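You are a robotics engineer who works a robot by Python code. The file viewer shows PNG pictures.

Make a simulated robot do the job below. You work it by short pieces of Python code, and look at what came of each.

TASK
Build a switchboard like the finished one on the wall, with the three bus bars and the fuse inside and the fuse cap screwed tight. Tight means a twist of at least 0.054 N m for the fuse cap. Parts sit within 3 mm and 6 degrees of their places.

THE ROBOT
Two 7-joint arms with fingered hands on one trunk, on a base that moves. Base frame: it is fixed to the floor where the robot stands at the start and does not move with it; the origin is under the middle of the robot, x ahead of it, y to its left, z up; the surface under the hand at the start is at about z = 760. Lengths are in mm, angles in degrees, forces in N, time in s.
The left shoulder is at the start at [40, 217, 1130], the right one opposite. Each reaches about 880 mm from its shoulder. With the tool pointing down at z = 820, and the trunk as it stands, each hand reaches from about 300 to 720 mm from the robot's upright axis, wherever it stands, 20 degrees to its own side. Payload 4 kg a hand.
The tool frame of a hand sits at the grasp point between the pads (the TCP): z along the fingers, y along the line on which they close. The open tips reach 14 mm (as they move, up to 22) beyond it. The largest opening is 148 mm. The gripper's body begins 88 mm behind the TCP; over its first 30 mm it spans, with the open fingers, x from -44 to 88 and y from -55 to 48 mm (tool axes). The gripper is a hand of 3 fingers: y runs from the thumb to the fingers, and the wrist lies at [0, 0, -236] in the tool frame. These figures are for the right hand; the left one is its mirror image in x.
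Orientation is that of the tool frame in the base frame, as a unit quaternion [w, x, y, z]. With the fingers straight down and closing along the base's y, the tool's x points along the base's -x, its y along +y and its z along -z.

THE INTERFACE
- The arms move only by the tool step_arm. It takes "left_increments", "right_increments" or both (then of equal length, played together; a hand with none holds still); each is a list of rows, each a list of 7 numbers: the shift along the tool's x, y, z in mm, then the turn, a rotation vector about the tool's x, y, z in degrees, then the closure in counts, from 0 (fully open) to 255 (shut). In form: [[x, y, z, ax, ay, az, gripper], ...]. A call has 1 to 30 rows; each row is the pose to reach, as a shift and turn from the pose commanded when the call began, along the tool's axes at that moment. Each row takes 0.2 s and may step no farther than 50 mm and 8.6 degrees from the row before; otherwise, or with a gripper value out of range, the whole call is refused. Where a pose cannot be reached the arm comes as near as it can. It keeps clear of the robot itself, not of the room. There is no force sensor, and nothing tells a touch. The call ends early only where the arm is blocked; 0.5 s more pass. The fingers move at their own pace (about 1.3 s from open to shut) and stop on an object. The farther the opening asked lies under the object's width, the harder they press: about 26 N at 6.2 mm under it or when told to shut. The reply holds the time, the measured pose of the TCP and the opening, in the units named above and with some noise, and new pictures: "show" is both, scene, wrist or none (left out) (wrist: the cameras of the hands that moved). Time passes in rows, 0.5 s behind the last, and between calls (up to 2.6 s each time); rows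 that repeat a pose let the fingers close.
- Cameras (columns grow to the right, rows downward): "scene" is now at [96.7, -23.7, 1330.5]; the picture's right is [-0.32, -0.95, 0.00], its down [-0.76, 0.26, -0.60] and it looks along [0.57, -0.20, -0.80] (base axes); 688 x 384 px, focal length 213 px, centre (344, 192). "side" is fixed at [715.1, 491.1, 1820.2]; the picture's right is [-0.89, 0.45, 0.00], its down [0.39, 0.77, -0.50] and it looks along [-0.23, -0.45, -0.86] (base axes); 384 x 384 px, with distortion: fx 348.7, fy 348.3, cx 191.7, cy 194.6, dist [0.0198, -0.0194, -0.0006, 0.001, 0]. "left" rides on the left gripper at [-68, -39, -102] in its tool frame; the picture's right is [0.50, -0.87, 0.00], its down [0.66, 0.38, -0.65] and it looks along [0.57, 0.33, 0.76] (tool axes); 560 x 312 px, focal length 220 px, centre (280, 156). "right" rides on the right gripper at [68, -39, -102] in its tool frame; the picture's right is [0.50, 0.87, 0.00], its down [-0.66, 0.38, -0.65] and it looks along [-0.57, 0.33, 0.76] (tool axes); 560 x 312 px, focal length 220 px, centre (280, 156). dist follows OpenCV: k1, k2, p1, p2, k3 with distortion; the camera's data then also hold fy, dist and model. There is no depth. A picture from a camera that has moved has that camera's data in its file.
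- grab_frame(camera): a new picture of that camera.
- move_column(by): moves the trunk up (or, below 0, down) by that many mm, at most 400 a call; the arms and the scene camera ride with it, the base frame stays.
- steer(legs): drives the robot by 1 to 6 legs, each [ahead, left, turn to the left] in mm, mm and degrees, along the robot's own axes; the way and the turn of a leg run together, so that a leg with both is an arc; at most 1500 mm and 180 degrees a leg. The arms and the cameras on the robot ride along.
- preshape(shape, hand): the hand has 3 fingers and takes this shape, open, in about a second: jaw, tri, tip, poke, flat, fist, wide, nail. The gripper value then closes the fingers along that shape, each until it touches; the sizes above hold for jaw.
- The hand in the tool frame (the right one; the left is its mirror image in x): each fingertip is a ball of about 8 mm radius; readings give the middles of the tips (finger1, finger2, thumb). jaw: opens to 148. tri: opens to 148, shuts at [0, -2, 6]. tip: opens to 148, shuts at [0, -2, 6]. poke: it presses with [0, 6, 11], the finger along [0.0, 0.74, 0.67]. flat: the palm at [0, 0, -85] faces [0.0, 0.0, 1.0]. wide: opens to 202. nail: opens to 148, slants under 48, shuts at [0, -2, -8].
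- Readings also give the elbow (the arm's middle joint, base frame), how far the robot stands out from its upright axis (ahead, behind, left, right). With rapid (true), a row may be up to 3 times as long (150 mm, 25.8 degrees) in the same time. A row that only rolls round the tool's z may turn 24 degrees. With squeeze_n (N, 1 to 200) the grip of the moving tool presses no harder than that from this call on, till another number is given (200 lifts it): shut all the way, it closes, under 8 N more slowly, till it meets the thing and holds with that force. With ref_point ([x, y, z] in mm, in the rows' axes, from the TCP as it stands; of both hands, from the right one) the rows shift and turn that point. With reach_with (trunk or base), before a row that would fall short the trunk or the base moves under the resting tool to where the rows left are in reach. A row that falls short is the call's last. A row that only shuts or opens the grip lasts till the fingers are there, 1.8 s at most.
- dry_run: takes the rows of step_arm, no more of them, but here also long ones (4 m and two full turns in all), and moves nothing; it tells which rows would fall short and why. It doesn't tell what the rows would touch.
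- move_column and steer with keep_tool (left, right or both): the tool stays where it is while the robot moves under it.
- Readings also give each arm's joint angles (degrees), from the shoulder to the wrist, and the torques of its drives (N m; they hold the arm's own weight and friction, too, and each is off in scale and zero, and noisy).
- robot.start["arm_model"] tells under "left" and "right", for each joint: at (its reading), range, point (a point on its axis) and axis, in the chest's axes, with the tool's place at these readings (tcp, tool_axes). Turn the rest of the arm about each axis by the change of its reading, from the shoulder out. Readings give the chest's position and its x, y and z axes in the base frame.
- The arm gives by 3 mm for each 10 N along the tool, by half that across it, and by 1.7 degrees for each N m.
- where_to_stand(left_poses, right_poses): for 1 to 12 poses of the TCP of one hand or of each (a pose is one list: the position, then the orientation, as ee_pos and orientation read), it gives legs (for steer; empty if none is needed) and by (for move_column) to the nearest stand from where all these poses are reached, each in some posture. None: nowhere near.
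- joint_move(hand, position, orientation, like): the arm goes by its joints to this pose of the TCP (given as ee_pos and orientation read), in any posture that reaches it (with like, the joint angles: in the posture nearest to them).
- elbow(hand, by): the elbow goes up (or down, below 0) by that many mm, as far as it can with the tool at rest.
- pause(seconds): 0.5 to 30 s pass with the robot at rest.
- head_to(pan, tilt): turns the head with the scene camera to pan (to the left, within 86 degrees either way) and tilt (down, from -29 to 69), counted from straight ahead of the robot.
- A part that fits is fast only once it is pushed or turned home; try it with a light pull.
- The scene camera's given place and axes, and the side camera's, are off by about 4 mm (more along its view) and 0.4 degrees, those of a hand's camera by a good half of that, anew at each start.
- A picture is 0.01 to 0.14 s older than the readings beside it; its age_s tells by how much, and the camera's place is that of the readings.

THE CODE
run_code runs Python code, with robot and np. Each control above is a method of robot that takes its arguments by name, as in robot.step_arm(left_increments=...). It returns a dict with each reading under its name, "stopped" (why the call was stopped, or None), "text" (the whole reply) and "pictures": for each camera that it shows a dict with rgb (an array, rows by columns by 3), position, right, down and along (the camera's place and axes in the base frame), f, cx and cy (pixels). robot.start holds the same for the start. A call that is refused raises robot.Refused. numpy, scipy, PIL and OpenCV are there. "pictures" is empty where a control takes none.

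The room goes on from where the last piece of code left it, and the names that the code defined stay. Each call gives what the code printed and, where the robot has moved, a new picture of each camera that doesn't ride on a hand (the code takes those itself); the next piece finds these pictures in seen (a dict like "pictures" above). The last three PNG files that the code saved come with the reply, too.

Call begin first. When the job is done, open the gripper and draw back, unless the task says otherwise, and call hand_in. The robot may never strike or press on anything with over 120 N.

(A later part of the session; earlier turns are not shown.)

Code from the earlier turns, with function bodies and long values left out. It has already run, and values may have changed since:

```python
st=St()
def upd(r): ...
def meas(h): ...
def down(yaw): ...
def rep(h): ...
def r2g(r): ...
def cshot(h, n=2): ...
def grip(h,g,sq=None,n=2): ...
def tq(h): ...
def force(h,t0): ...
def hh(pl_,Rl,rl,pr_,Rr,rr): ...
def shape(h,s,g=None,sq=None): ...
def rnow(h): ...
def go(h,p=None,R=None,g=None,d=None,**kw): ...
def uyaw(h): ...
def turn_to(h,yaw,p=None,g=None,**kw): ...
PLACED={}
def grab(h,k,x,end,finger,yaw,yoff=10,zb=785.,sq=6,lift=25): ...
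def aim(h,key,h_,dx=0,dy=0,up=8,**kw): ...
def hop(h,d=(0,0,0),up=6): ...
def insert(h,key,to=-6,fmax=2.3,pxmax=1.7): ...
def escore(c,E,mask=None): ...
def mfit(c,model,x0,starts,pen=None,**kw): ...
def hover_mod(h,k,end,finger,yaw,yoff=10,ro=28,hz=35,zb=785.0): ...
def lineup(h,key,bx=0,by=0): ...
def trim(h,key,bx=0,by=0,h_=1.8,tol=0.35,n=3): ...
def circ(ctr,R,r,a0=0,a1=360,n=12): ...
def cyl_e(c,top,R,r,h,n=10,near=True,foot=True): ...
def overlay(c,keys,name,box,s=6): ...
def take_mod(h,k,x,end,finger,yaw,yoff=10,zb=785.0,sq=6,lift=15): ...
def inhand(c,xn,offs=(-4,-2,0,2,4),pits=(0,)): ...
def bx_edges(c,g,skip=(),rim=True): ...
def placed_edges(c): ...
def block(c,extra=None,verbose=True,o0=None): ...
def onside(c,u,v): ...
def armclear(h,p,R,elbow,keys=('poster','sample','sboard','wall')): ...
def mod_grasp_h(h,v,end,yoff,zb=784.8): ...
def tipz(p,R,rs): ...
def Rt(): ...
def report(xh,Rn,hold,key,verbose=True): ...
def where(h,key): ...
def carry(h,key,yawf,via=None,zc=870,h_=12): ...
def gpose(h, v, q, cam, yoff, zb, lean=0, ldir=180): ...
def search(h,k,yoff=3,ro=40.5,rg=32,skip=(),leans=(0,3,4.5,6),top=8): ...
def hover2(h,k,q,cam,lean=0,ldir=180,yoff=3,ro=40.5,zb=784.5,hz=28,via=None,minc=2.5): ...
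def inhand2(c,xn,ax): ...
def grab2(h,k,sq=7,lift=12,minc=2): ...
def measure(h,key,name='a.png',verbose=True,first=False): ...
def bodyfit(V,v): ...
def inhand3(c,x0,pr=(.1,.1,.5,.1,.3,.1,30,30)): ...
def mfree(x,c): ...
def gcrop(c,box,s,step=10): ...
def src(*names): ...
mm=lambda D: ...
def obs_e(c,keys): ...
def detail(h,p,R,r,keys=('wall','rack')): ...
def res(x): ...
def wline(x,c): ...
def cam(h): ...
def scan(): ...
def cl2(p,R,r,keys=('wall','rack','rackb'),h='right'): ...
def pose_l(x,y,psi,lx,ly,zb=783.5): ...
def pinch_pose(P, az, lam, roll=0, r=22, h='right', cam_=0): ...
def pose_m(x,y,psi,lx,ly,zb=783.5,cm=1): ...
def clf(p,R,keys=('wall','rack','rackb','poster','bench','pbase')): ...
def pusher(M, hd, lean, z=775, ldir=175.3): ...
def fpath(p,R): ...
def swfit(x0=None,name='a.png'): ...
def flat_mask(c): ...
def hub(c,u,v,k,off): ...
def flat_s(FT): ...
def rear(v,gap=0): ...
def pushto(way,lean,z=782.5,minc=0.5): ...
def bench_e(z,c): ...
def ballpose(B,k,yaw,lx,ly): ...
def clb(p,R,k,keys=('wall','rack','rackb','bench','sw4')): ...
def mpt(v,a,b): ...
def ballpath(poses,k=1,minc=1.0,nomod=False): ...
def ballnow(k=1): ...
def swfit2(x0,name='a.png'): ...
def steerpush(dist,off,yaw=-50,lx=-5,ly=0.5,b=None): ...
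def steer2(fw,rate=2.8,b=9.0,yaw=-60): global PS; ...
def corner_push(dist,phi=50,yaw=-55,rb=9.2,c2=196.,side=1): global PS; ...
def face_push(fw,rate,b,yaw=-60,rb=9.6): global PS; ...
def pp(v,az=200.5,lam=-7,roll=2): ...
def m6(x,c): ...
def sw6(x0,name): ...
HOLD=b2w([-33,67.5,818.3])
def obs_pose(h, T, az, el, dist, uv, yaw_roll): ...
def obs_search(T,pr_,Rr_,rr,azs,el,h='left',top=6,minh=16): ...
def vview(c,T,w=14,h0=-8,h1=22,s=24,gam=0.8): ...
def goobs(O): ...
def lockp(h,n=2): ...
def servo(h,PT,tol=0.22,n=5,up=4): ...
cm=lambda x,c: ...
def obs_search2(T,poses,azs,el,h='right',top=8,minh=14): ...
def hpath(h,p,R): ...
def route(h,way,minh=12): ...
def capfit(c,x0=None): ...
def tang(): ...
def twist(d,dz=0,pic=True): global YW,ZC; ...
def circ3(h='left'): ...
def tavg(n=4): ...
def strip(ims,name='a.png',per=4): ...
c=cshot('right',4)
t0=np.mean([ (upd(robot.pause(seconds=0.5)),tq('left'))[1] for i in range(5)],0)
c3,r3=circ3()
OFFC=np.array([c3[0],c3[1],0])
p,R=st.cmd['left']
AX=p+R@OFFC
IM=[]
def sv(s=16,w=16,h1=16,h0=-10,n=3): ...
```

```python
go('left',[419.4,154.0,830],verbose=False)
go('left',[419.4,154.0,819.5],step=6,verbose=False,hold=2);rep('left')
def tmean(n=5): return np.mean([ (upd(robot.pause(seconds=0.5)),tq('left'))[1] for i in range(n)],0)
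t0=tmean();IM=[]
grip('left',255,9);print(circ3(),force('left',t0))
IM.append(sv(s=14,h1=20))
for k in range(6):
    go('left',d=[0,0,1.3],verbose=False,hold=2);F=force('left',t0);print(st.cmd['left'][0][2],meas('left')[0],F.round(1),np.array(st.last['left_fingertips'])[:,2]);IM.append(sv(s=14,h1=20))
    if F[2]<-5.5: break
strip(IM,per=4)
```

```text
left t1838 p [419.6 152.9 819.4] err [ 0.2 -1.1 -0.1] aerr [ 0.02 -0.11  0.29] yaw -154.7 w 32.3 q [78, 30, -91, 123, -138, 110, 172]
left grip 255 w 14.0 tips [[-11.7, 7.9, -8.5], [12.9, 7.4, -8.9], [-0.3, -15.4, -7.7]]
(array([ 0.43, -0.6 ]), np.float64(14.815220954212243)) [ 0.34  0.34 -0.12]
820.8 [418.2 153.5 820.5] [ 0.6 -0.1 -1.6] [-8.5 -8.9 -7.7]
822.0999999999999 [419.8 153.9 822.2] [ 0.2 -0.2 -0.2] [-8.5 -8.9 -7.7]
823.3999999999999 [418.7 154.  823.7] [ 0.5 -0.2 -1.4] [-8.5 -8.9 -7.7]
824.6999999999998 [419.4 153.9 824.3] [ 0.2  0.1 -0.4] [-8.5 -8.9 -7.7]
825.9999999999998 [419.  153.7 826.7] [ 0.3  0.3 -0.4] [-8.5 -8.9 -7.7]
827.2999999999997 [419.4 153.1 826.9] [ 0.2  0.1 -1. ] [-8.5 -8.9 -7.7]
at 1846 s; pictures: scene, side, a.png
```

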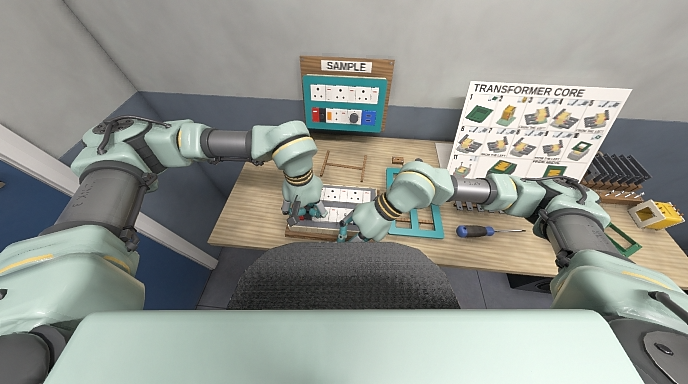

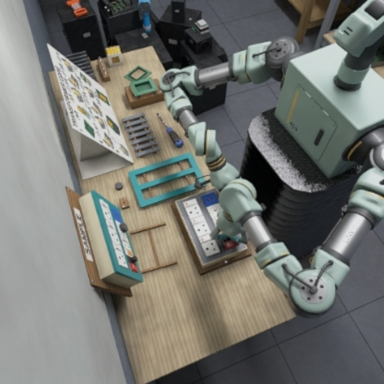

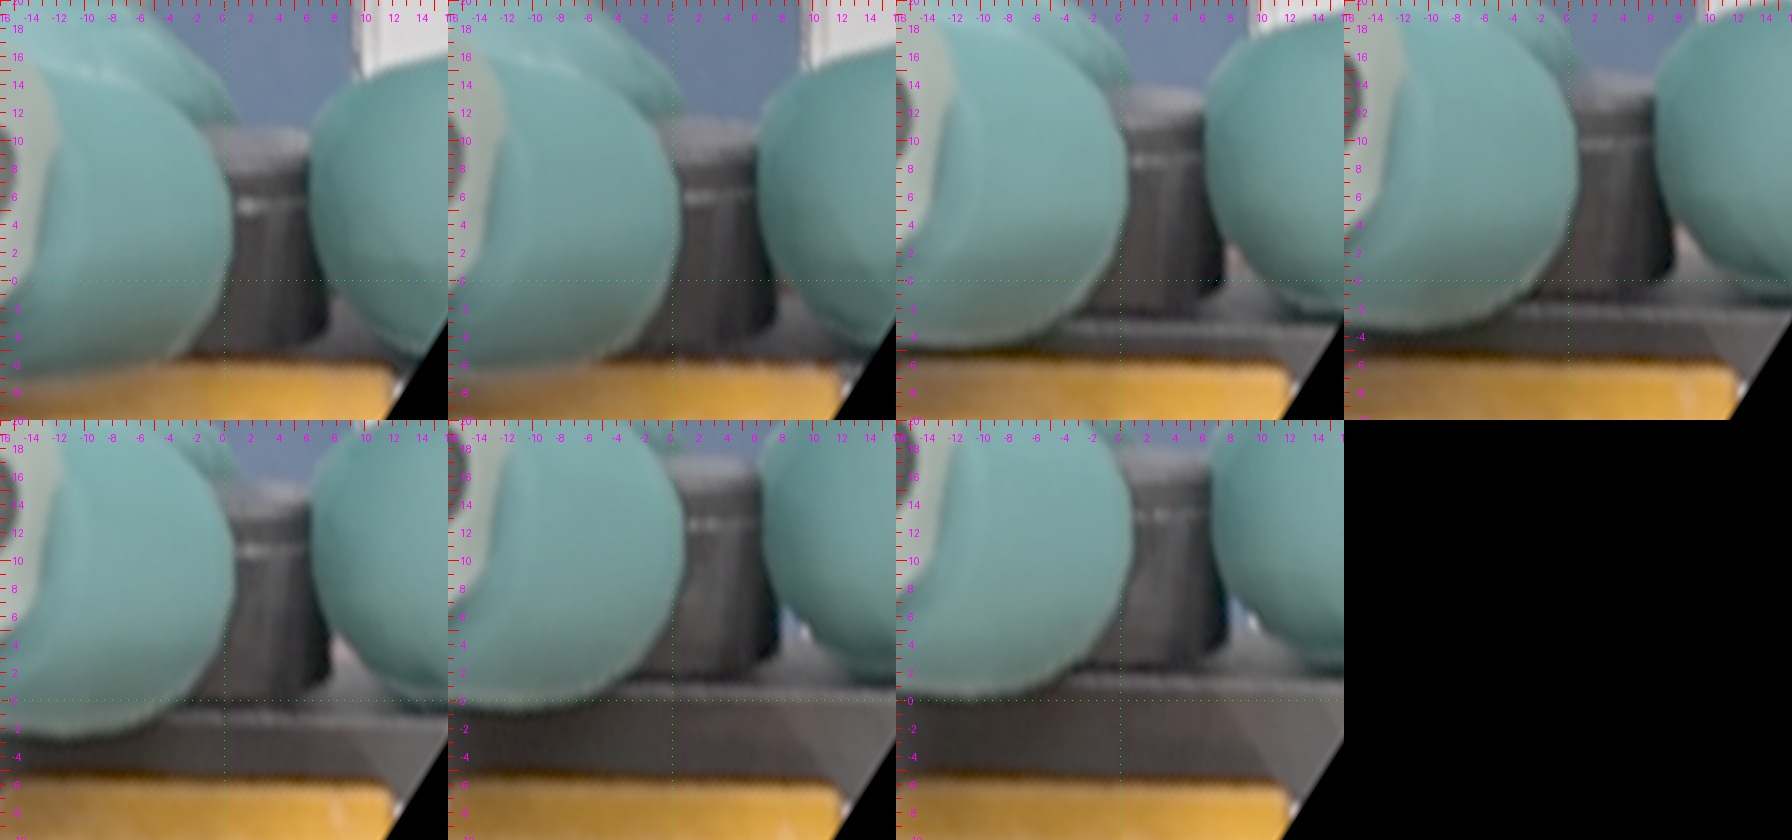

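```python
IM=[]
for z in (824.5,822,820,818.8,817.8):
    go('left',[419.4,154.0,z],verbose=False,hold=2);F=force('left',t0);print(z,meas('left')[0],F.round(1),np.array(st.last['left_fingertips'])[:,2]);IM.append(sv(s=14,h1=20))
    if F[2]>4: break
strip(IM,per=3)
```

```text
824.5 [419.7 154.  824.4] [-0.1 -0.   1. ] [-8.5 -8.9 -7.7]
822 [420.4 153.9 822.7] [ 0.2 -0.1 -0.1] [-8.5 -8.9 -7.7]
820 [418.8 154.4 819.7] [0.1 0.2 0. ] [-8.5 -8.9 -7.7]
818.8 [418.7 154.3 819.7] [ 0.1 -0.1 -0.2] [-8.7 -8.9 -7.7]
817.8 [420.7 154.8 817.9] [-0.3  0.4  2.5] [-8.7 -8.9 -9. ]
at 1850 s; pictures: scene, side, a.png
```

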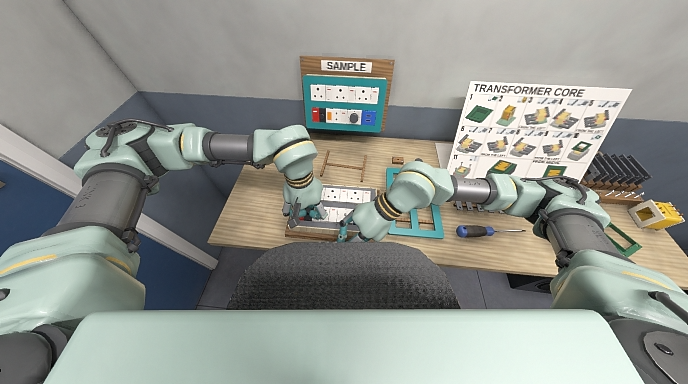

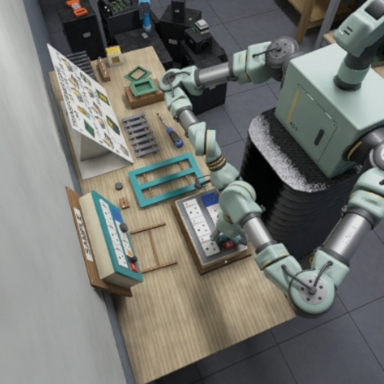

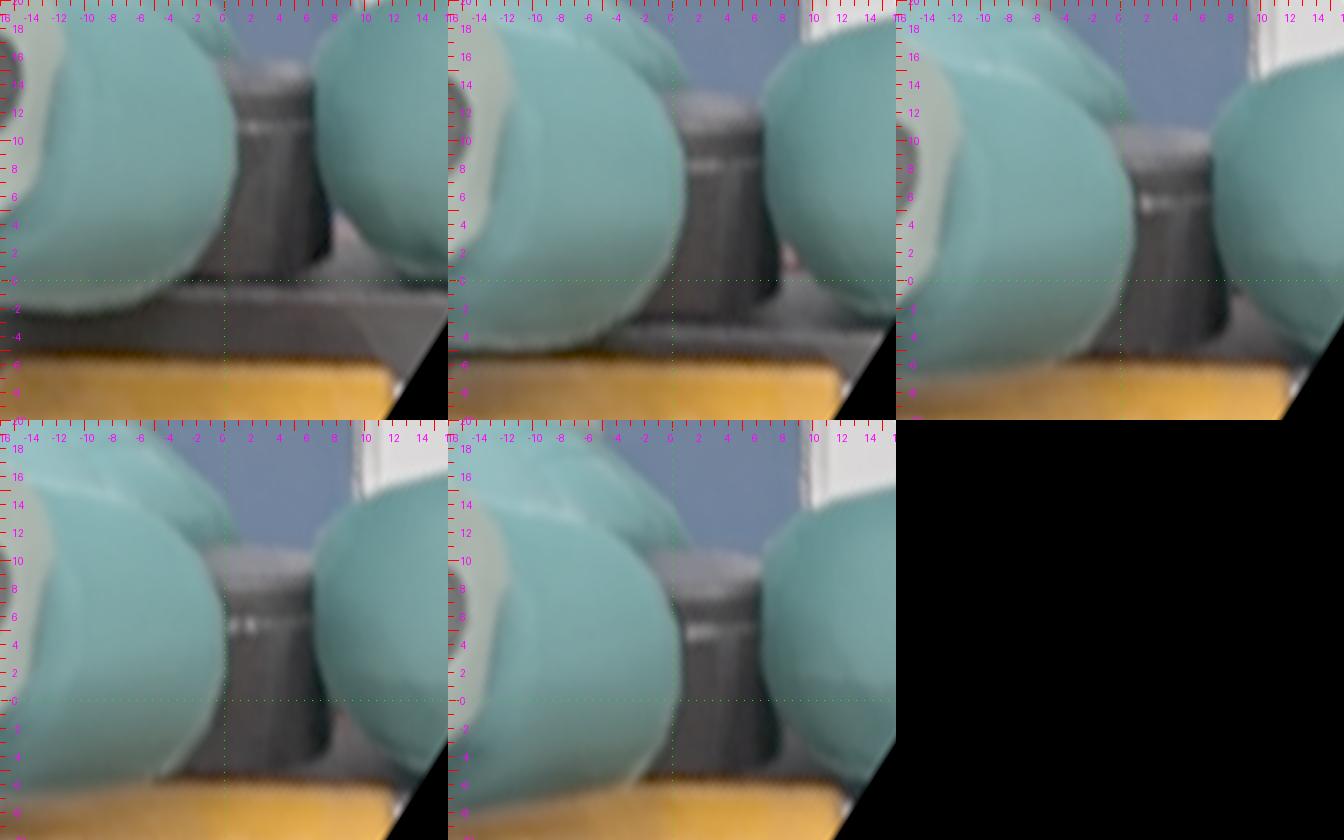

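```python
c3,r3=circ3();print(c3,r3)
OFFC=np.array([c3[0],c3[1],0]);p,R=st.cmd['left'];AX=p+R@OFFC;AX[2]=0;print(AX)
ZC=817.6;YW=205.;IM=[]
print(tavg(5))
for k in range(12):
    twist(-10,-0.04);a=tavg();print('   avg %.3f'%a)
    if a<-0.08: break
strip(IM,per=4)
```

```text
[ 0.63 -0.65] 14.676483200819373
[419.7  154.86   0.  ]
0.016
yaw 195 zc 817.6 z 818.1 F 0.2 0.0 0.3 tq 0.05 lag 0.29 tang -1.9 [12.5 14.6 15.3]
   avg 0.045
yaw 185 zc 817.5 z 817.8 F 0.3 1.2 2.8 tq 0.00 lag -0.19 tang -1.5 [12.5 14.6 14. ]
   avg 0.003
yaw 175 zc 817.5 z 817.8 F -0.1 0.9 3.2 tq 0.01 lag 0.30 tang 0.4 [12.5 13.6 14.1]
   avg 0.027
yaw 165 zc 817.4 z 817.9 F 0.1 0.3 0.3 tq -0.05 lag 0.18 tang -0.9 [12.5 15.3 14.1]
   avg -0.025
yaw 155 zc 817.4 z 817.8 F -0.5 0.3 0.5 tq -0.01 lag 0.40 tang -0.3 [12.8 15.  14.9]
   avg -0.018
yaw 145 zc 817.4 z 817.7 F -0.2 0.1 0.8 tq -0.07 lag 0.45 tang -0.1 [12.8 13.5 14.4]
   avg -0.060
yaw 135 zc 817.3 z 817.7 F -0.4 0.8 0.9 tq -0.09 lag 0.08 tang -0.1 [12.8 13.5 14.4]
   avg -0.065
yaw 125 zc 817.3 z 818.6 F -0.1 1.0 0.9 tq -0.07 lag 0.33 tang 0.3 [12.5 14.1 13.9]
   avg -0.040
yaw 115 zc 817.2 z 818.5 F 0.5 1.2 0.3 tq -0.09 lag 0.32 tang -2.9 [12.1 14.1 13.9]
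   avg -0.058
yaw 105 zc 817.2 z 817.9 F 0.1 -1.9 0.9 tq -0.09 lag 0.11 tang 0.2 [13.7 13.8 13.9]
   avg -0.070
yaw 95 zc 817.2 z 817.8 F -1.4 0.5 1.7 tq -0.08 lag -0.06 tang 5.1 [13.2 14.3 13.9]
   avg -0.040
yaw 85 zc 817.1 z 818.0 F -0.9 0.8 1.0 tq -0.08 lag 0.22 tang 0.5 [13.  13.9 15.3]
   avg -0.040
at 1881 s; pictures: scene, side, a.png
```

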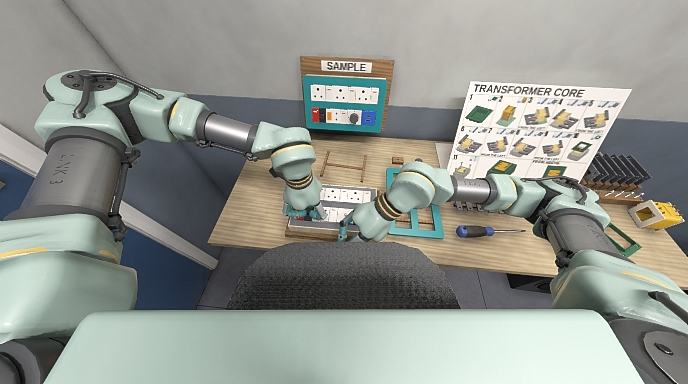

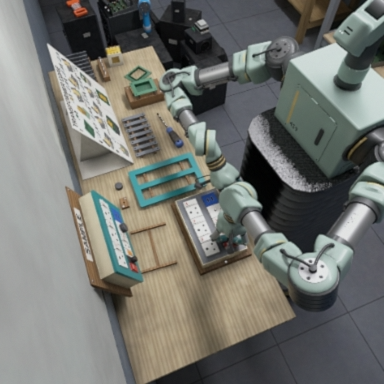

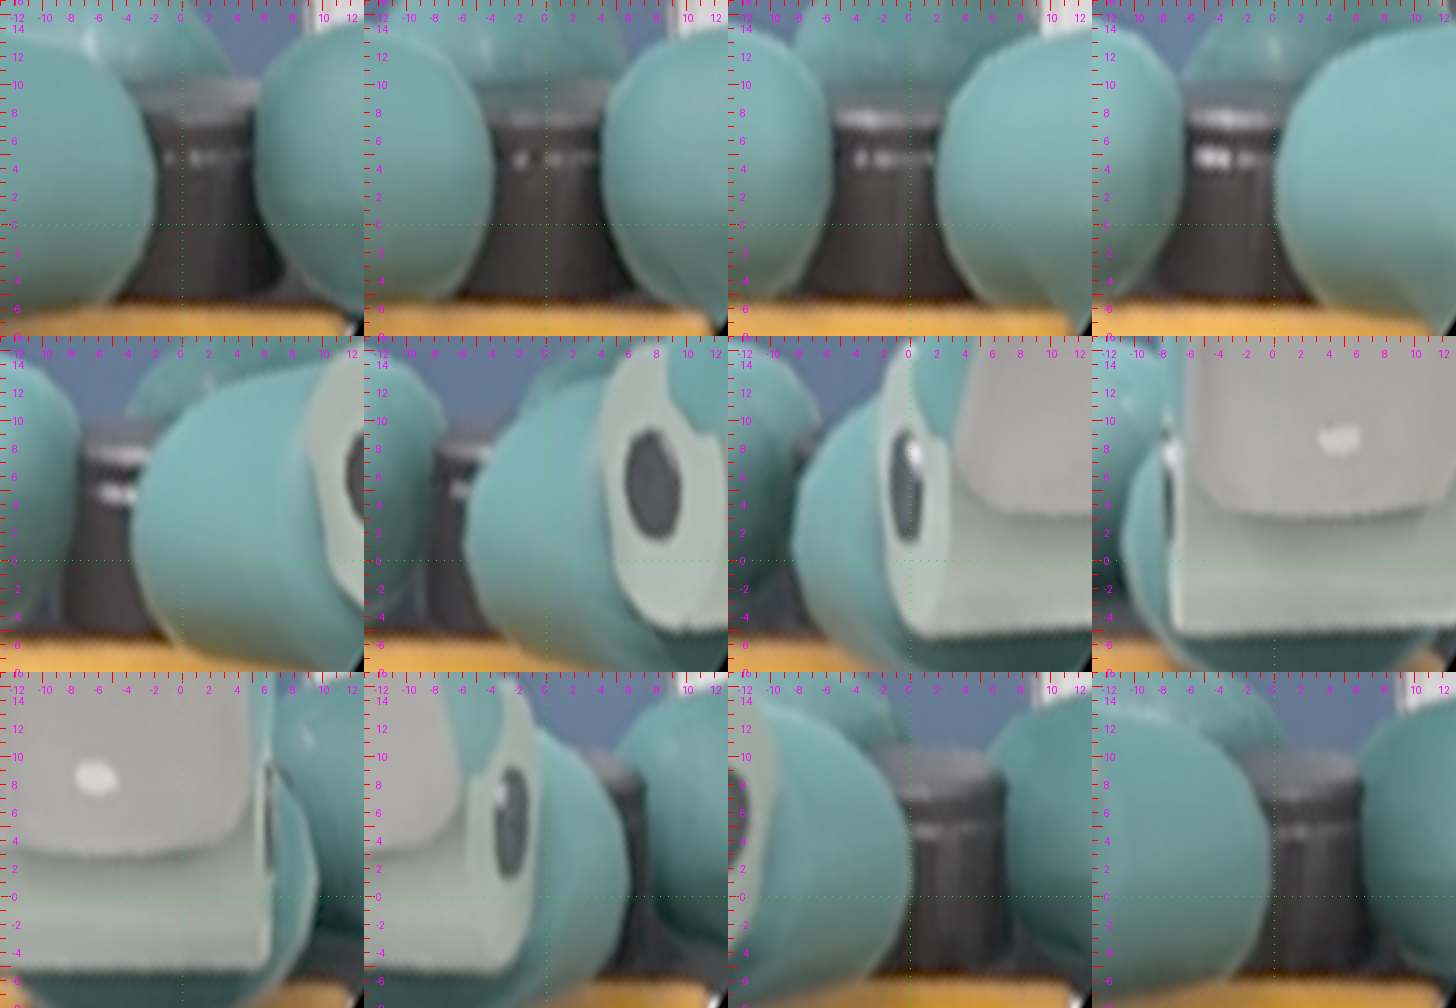

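```python
IM=[]
grip('left',255,13);print(force('left',t0),tavg(4))
for k in range(6):
    twist(-6,0);a=tavg(5);print('   avg %.3f'%a)
    if a<-0.105: break
strip(IM,per=3)
```

```text
left grip 255 w 13.6 tips [[-11.3, 6.5, -8.8], [11.9, 7.2, -8.6], [0.1, -15.3, -9.7]]
[-0.92  0.5   1.31] -0.025
yaw 79 zc 817.1 z 817.9 F 0.0 1.4 1.3 tq -0.13 lag 0.29 tang -2.8 [12.  14.8 15.3]
   avg -0.090
yaw 73 zc 817.1 z 817.9 F 0.5 1.1 1.2 tq -0.14 lag 0.17 tang 2.1 [12.8 14.8 15.3]
   avg -0.118
at 1888 s; pictures: scene, side, a.png
```

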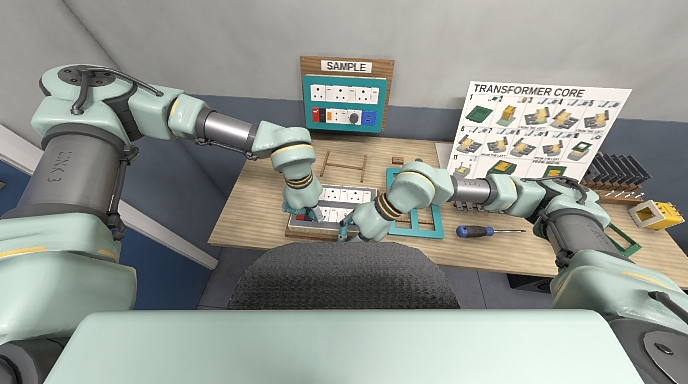

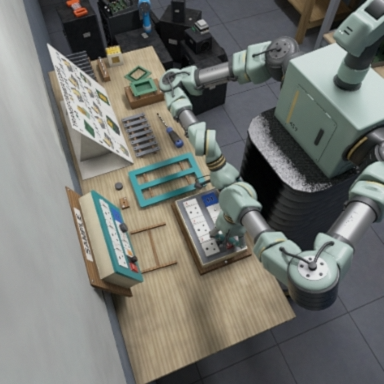

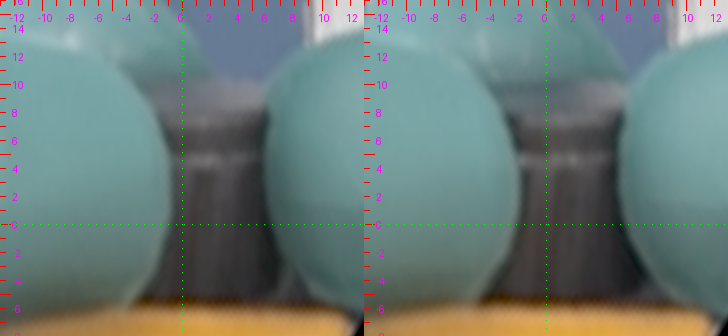

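```python
print('held',tavg(5))
grip('left',r2g(24));print('free',tavg(6))
go('left',d=[0,0,30],verbose=False)
sv(s=26,w=18,n=4).save('a.png')
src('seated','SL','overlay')
print(PLACED)
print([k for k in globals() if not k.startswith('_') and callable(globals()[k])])
```

```text
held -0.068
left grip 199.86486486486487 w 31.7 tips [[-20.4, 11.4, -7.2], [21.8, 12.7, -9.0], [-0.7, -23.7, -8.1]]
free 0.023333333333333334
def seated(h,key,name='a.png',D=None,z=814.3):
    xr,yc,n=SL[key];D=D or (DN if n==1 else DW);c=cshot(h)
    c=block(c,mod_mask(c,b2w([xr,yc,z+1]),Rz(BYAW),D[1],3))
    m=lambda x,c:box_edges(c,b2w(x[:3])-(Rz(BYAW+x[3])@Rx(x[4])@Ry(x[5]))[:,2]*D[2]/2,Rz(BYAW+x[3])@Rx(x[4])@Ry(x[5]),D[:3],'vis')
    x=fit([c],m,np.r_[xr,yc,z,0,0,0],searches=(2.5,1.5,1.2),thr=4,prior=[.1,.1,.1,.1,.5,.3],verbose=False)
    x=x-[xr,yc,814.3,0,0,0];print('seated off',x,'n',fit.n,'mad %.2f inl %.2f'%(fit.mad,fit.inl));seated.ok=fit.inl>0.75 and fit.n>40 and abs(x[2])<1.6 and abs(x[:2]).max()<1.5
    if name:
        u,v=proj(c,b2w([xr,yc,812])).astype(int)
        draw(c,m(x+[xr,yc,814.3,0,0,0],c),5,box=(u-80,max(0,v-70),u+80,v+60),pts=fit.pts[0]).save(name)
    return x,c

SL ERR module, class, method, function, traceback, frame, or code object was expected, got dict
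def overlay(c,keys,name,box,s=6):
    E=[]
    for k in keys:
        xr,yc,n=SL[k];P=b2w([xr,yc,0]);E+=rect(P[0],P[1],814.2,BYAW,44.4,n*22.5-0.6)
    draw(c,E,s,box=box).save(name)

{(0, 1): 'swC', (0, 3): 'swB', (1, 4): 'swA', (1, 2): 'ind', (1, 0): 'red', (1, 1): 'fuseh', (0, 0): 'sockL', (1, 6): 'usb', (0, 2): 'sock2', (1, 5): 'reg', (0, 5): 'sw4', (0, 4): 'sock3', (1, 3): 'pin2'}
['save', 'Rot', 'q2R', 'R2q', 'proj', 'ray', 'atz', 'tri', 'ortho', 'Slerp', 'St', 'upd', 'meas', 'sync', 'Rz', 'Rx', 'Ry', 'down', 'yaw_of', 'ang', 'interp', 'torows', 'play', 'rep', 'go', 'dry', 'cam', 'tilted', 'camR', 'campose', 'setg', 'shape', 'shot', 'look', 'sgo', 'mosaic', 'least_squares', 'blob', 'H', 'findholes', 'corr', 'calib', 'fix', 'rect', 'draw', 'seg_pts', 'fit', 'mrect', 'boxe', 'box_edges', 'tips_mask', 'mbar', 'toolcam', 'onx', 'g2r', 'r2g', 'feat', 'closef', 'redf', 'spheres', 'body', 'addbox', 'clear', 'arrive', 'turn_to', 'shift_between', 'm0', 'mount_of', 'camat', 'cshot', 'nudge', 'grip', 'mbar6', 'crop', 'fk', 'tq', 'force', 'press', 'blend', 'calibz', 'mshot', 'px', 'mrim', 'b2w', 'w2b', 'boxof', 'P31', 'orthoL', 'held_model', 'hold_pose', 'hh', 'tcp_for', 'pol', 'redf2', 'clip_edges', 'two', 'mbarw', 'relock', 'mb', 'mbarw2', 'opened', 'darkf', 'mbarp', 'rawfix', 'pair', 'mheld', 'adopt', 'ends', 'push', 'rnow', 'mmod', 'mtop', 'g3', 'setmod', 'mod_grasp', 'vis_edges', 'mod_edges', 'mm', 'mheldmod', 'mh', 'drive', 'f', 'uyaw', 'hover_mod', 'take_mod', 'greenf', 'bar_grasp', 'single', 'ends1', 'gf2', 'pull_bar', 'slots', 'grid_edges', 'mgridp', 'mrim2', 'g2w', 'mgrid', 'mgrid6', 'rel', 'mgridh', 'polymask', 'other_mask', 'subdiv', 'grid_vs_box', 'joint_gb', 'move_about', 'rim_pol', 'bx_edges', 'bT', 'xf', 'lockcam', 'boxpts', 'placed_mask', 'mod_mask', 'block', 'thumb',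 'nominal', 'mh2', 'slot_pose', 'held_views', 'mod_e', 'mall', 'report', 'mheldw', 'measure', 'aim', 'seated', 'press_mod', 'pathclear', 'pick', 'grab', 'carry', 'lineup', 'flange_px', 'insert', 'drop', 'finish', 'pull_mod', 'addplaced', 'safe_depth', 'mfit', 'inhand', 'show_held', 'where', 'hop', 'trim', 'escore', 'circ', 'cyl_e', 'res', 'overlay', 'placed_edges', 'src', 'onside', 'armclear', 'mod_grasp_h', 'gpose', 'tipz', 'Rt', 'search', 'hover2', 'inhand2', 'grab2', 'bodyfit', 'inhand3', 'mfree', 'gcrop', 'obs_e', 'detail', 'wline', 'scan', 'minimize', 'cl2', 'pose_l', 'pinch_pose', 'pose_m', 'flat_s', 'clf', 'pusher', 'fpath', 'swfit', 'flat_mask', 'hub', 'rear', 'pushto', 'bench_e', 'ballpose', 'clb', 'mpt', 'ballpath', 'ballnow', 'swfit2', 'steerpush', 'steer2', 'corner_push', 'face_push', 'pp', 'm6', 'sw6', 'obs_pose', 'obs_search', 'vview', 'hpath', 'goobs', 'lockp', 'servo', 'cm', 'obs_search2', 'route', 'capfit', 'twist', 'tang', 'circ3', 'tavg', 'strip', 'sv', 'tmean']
at 1895 s; pictures: scene, side, a.png
```

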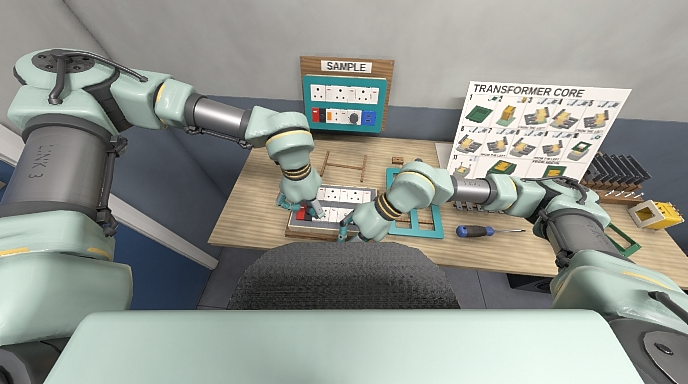

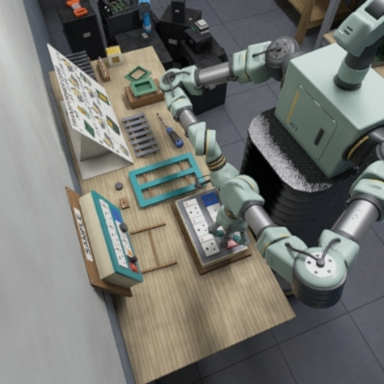

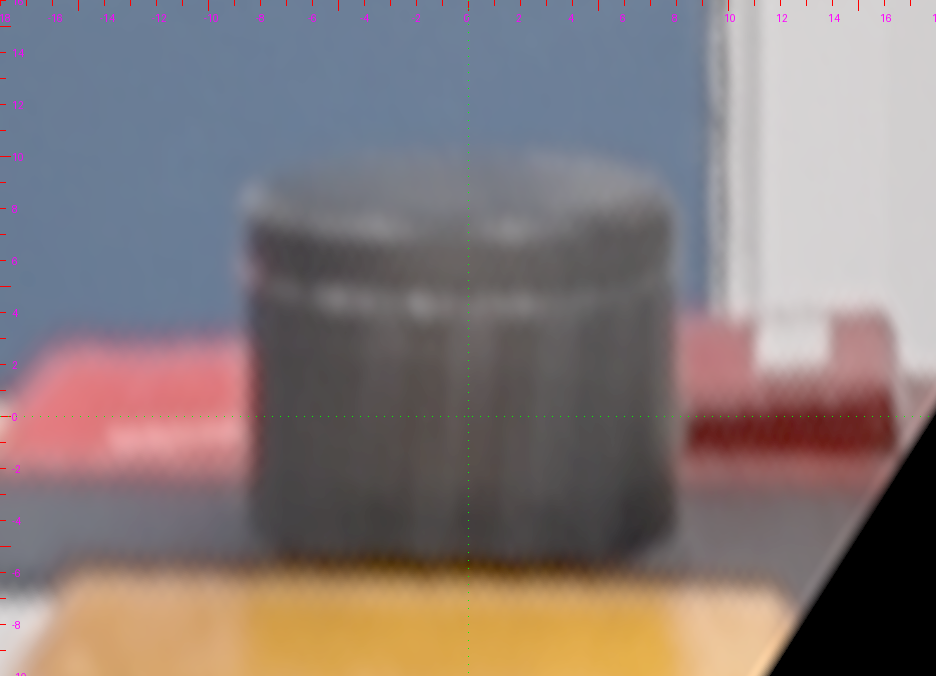

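```python
go('left',[419.7,154.6,880],verbose=False)
pr_,Rr_=st.cmd['right']
for yw in (60,90,120,150,180,205):
    print(yw,round(hh(np.array([419.7,154.6,880]),down(yw),82,pr_,Rr_,rnow('right'))),round(hh(np.array([419.7,154.6,835]),down(yw),10,pr_,Rr_,rnow('right'))))
print(uyaw('left'))
```

```text
60 42 50
90 11 38
120 28 45
150 70 65
180 42 50
205 14 39
73.0
at 1895 s; pictures: scene, side
```

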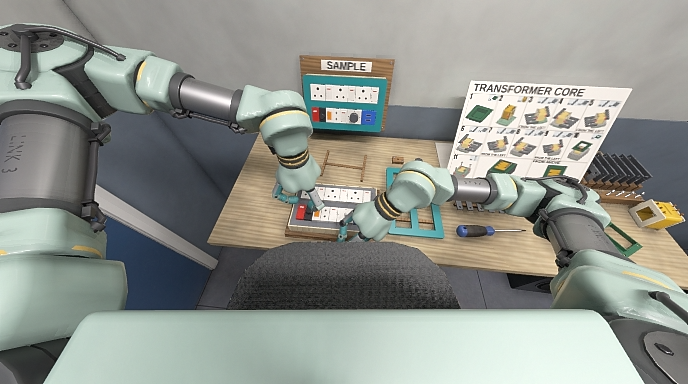

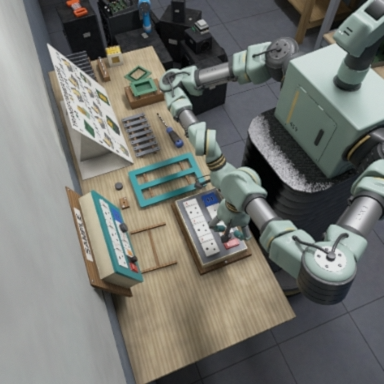

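```python
turn_to('left',180,verbose=False)
shape('left','tip');grip('left',255,200,n=3)
c3,r3=circ3();print(c3,r3)
R=st.cmd['left'][1];CAPXY=np.array([419.7,154.6,0]);pp_=CAPXY-R@np.r_[c3,0]
go('left',[pp_[0],pp_[1],851],verbose=False);go('left',[pp_[0],pp_[1],847],verbose=False,hold=2)
t0=tmean(3);IM=[sv(s=14,h1=20)]
z=847
while z>822:
    z-=1.5;go('left',[pp_[0],pp_[1],z],verbose=False);F=force('left',t0);print(z,meas('left')[0],F.round(1),st.last['left_fingertips'])
    if F[2]>4: IM.append(sv(s=14,h1=20,n=2))
    if F[2]>27: break
go('left',[pp_[0],pp_[1],852],step=6,verbose=False);IM=IM[:1]+IM[1:][-6:];IM.append(sv(s=14,h1=20))
strip(IM,per=4)
```

```text
left grip 255 w 0.1 tips [[-5.8, 3.0, 7.4], [5.5, 3.4, 7.1], [-0.8, -7.0, 5.7]]
[-0.02 -0.36] 6.683257602648939
845.5 [419.3 153.9 846.7] [-0.3  0.4  1.1] [[-4.3, 2.2, 6.7], [4.9, 3.1, 5.7], [0.0, -6.0, 4.7]]
844.0 [419.8 153.2 845.1] [-0.3  0.5  1.5] [[-4.3, 2.2, 6.7], [4.9, 3.1, 5.7], [0.0, -6.0, 4.7]]
842.5 [420.  153.1 844.9] [-0.1 -0.9  5.8] [[-4.3, 2.2, 6.7], [4.9, 3.1, 5.7], [0.0, -6.0, 4.7]]
841.0 [420.  153.  844.9] [-0.9 -0.6  7.9] [[-4.3, 2.2, 6.7], [4.9, 3.1, 5.7], [0.0, -6.0, 4.7]]
839.5 [420.  153.  844.8] [-1.3 -0.7 10.3] [[-4.3, 2.2, 6.7], [4.9, 3.1, 5.7], [0.0, -6.0, 4.7]]
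838.0 [419.9 152.7 844.6] [ 0.1  0.  14.5] [[-5.4, 1.3, 6.2], [5.3, 2.1, 6.2], [0.0, -6.0, 4.7]]
836.5 [419.5 153.6 845.3] [-1.5  0.3 17. ] [[-5.4, 1.3, 6.2], [5.3, 2.1, 6.2], [0.0, -6.0, 4.7]]
835.0 [419.5 153.5 845.2] [-1.8  0.4 19. ] [[-5.4, 1.3, 6.2], [5.3, 2.1, 6.2], [0.0, -6.0, 4.7]]
833.5 [419.6 153.1 844.9] [-2.1  0.8 23.3] [[-5.4, 1.3, 6.2], [5.3, 2.1, 6.2], [0.0, -6.0, 4.7]]
832.0 [419.7 153.1 844.8] [-3.2  0.2 26.2] [[-5.4, 1.3, 6.2], [5.3, 2.1, 6.2], [0.0, -6.0, 4.7]]
830.5 [420.1 152.  844.2] [-3.3  0.4 28.4] [[-5.4, 1.3, 6.2], [5.3, 2.1, 6.2], [0.0, -6.0, 4.7]]
at 1914 s; pictures: scene, side, a.png
```

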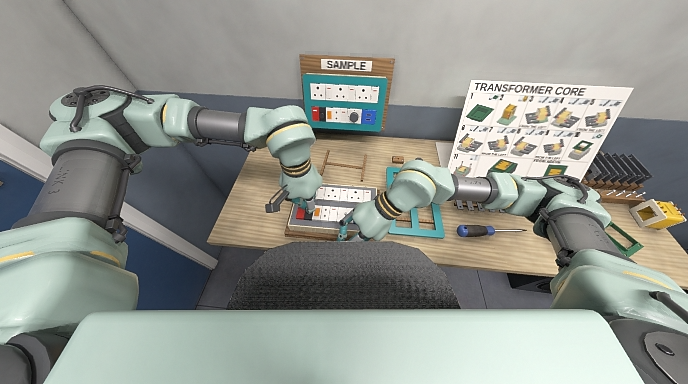

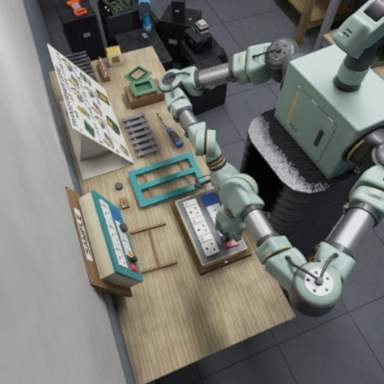

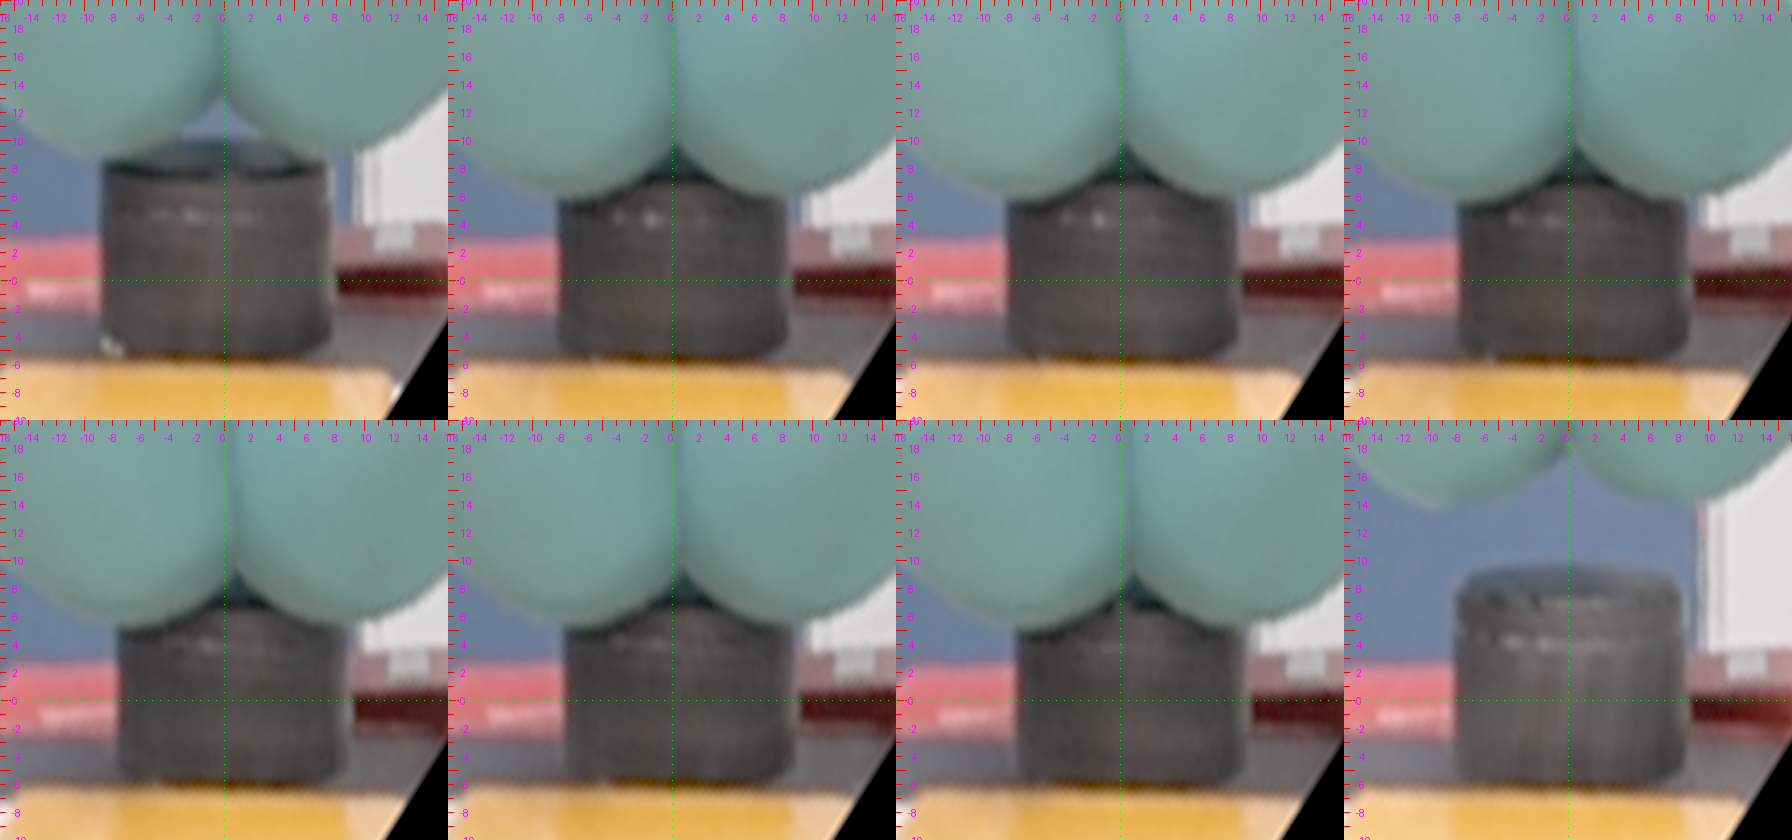

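```python
go('left',[419.7,154.6,880],verbose=False)
shape('left','nail');grip('left',r2g(24),9,n=3)
turn_to('left',205,verbose=False)
go('left',[420.0,154.0,832],verbose=False)
go('left',[420.0,154.0,819.5],step=6,verbose=False,hold=2);rep('left')
t0=tmean();IM=[]
grip('left',255,9);print(circ3(),force('left',t0))
IM.append(sv(s=14,h1=20))
for k in range(4):
    go('left',d=[0,0,1.2],verbose=False,hold=2);F=force('left',t0);print(st.cmd['left'][0][2],meas('left')[0],F.round(1),np.array(st.last['left_fingertips'])[:,2]);IM.append(sv(s=14,h1=20))
    if F[2]<-4: break
go('left',[420.0,154.0,819],step=3,verbose=False,hold=2);print(force('left',t0));IM.append(sv(s=14,h1=20))
strip(IM,per=3)
```

```text
left grip 199.86486486486487 w 31.8 tips [[-21.0, 12.2, -7.9], [20.0, 11.8, -8.5], [0.1, -24.3, -7.8]]
left t1922 p [419.7 155.5 820.7] err [-0.3  1.5  1.2] aerr [ 0.11  0.02 -0.04] yaw -155.0 w 31.7 q [79, 30, -93, 123, -137, 107, 174]
left grip 255 w 13.8 tips [[-11.4, 5.2, -8.8], [12.2, 6.8, -8.5], [-0.4, -14.8, -8.7]]
(array([ 0.88, -1.07]), np.float64(13.788163478061568)) [-0.08 -0.14  0.07]
820.7 [420.1 153.6 820.8] [ 0.4 -0.  -1.7] [-8.8 -8.5 -8.7]
821.9000000000001 [420.5 153.5 822.2] [ 0.1 -0.3 -1.5] [-8.8 -8.5 -8.7]
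823.1000000000001 [419.1 153.8 822.9] [-0.1 -0.1 -0.5] [-8.8 -8.5 -8.7]
824.3000000000002 [419.6 154.4 825.4] [-0.2 -0.  -0.3] [-8.8 -8.5 -8.7]
[-0.43 -0.29  0.93]
at 1930 s; pictures: scene, side, a.png
```

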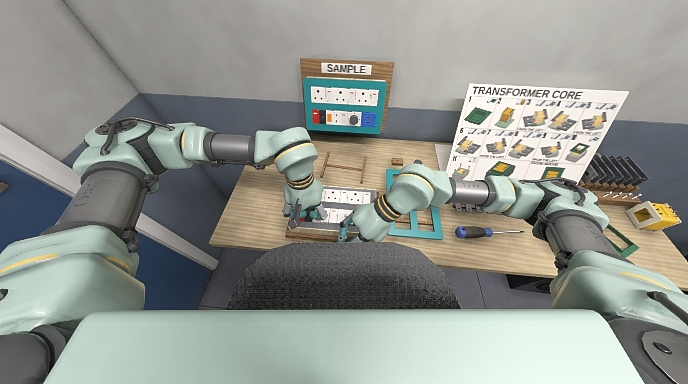

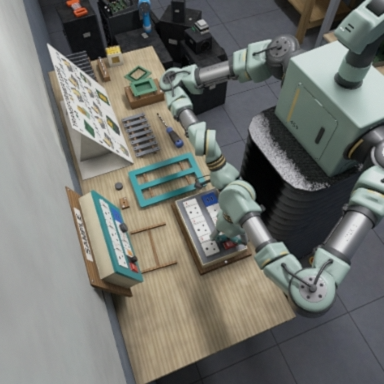

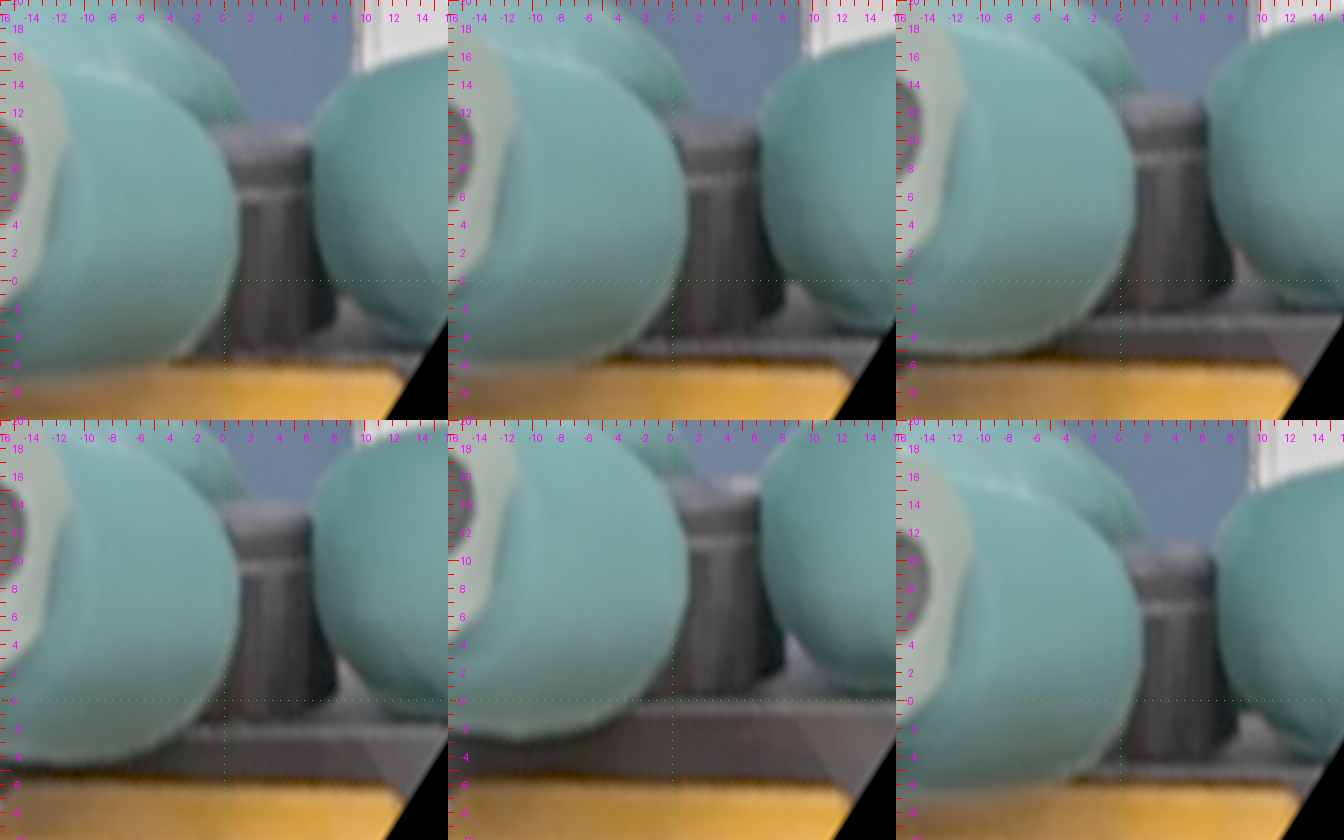

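```python
go('left',[420.0,154.0,817.5],step=3,verbose=False,hold=2);print(force('left',t0))
grip('left',r2g(24));go('left',d=[0,0,30],verbose=False)
sv(s=20,w=18,n=3).save('a.png')
import linecache
ks=[k for k in linecache.cache if not k.endswith('.py')]
print(len(ks),ks[:3],ks[-3:])
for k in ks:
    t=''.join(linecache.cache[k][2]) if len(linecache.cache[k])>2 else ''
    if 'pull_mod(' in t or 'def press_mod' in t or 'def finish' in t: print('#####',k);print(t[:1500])
```

```text
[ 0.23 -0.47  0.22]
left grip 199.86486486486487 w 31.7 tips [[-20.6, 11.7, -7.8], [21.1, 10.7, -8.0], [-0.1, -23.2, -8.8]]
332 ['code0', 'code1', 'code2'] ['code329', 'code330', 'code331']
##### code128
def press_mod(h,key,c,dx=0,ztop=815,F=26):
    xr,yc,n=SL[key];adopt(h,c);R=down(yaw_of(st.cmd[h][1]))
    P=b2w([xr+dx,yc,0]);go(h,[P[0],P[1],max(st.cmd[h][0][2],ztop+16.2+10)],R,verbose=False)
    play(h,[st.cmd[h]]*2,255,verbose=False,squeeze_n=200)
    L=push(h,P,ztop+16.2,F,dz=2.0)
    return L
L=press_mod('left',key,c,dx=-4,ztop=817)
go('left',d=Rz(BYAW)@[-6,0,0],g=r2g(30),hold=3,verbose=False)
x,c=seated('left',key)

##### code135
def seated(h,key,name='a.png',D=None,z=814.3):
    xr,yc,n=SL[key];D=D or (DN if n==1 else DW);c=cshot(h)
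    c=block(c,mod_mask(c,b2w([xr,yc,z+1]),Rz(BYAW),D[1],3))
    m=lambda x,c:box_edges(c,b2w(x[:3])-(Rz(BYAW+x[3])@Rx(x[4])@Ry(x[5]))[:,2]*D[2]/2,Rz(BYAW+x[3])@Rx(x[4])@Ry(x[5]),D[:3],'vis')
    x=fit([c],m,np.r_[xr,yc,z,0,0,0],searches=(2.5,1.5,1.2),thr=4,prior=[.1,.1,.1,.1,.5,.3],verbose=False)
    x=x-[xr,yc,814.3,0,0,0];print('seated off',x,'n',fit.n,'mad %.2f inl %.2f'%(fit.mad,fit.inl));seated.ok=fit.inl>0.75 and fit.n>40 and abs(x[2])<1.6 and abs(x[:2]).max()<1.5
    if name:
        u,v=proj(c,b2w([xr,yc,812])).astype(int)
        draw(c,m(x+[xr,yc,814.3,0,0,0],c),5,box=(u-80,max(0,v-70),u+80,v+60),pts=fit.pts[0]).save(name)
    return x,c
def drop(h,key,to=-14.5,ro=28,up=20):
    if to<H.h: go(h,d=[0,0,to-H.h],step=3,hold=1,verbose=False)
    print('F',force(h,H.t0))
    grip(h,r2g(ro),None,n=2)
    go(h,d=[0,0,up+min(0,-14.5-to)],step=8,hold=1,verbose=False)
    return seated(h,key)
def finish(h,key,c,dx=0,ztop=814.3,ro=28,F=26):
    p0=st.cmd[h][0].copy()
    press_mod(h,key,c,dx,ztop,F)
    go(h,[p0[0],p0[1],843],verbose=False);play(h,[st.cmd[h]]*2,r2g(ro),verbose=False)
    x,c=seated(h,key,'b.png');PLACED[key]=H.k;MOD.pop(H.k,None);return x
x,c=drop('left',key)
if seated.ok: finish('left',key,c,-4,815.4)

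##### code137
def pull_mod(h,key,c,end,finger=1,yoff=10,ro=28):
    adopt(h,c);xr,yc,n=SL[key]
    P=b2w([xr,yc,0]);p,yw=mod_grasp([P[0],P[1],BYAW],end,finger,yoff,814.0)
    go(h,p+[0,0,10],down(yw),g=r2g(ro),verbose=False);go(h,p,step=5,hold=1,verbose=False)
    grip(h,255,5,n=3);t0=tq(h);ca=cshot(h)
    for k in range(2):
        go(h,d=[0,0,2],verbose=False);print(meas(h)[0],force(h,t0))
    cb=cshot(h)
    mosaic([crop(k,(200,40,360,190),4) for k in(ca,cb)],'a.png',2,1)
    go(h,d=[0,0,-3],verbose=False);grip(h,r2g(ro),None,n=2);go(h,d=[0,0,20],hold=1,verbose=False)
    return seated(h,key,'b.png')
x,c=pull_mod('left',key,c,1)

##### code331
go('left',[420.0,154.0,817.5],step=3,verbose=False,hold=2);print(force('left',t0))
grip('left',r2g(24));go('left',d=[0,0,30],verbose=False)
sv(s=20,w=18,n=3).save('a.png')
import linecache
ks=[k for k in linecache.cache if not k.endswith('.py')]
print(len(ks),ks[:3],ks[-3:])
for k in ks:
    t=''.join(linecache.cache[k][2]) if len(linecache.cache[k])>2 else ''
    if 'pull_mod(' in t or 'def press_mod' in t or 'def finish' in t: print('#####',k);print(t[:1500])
at 1933 s; pictures: scene, side, a.png
```

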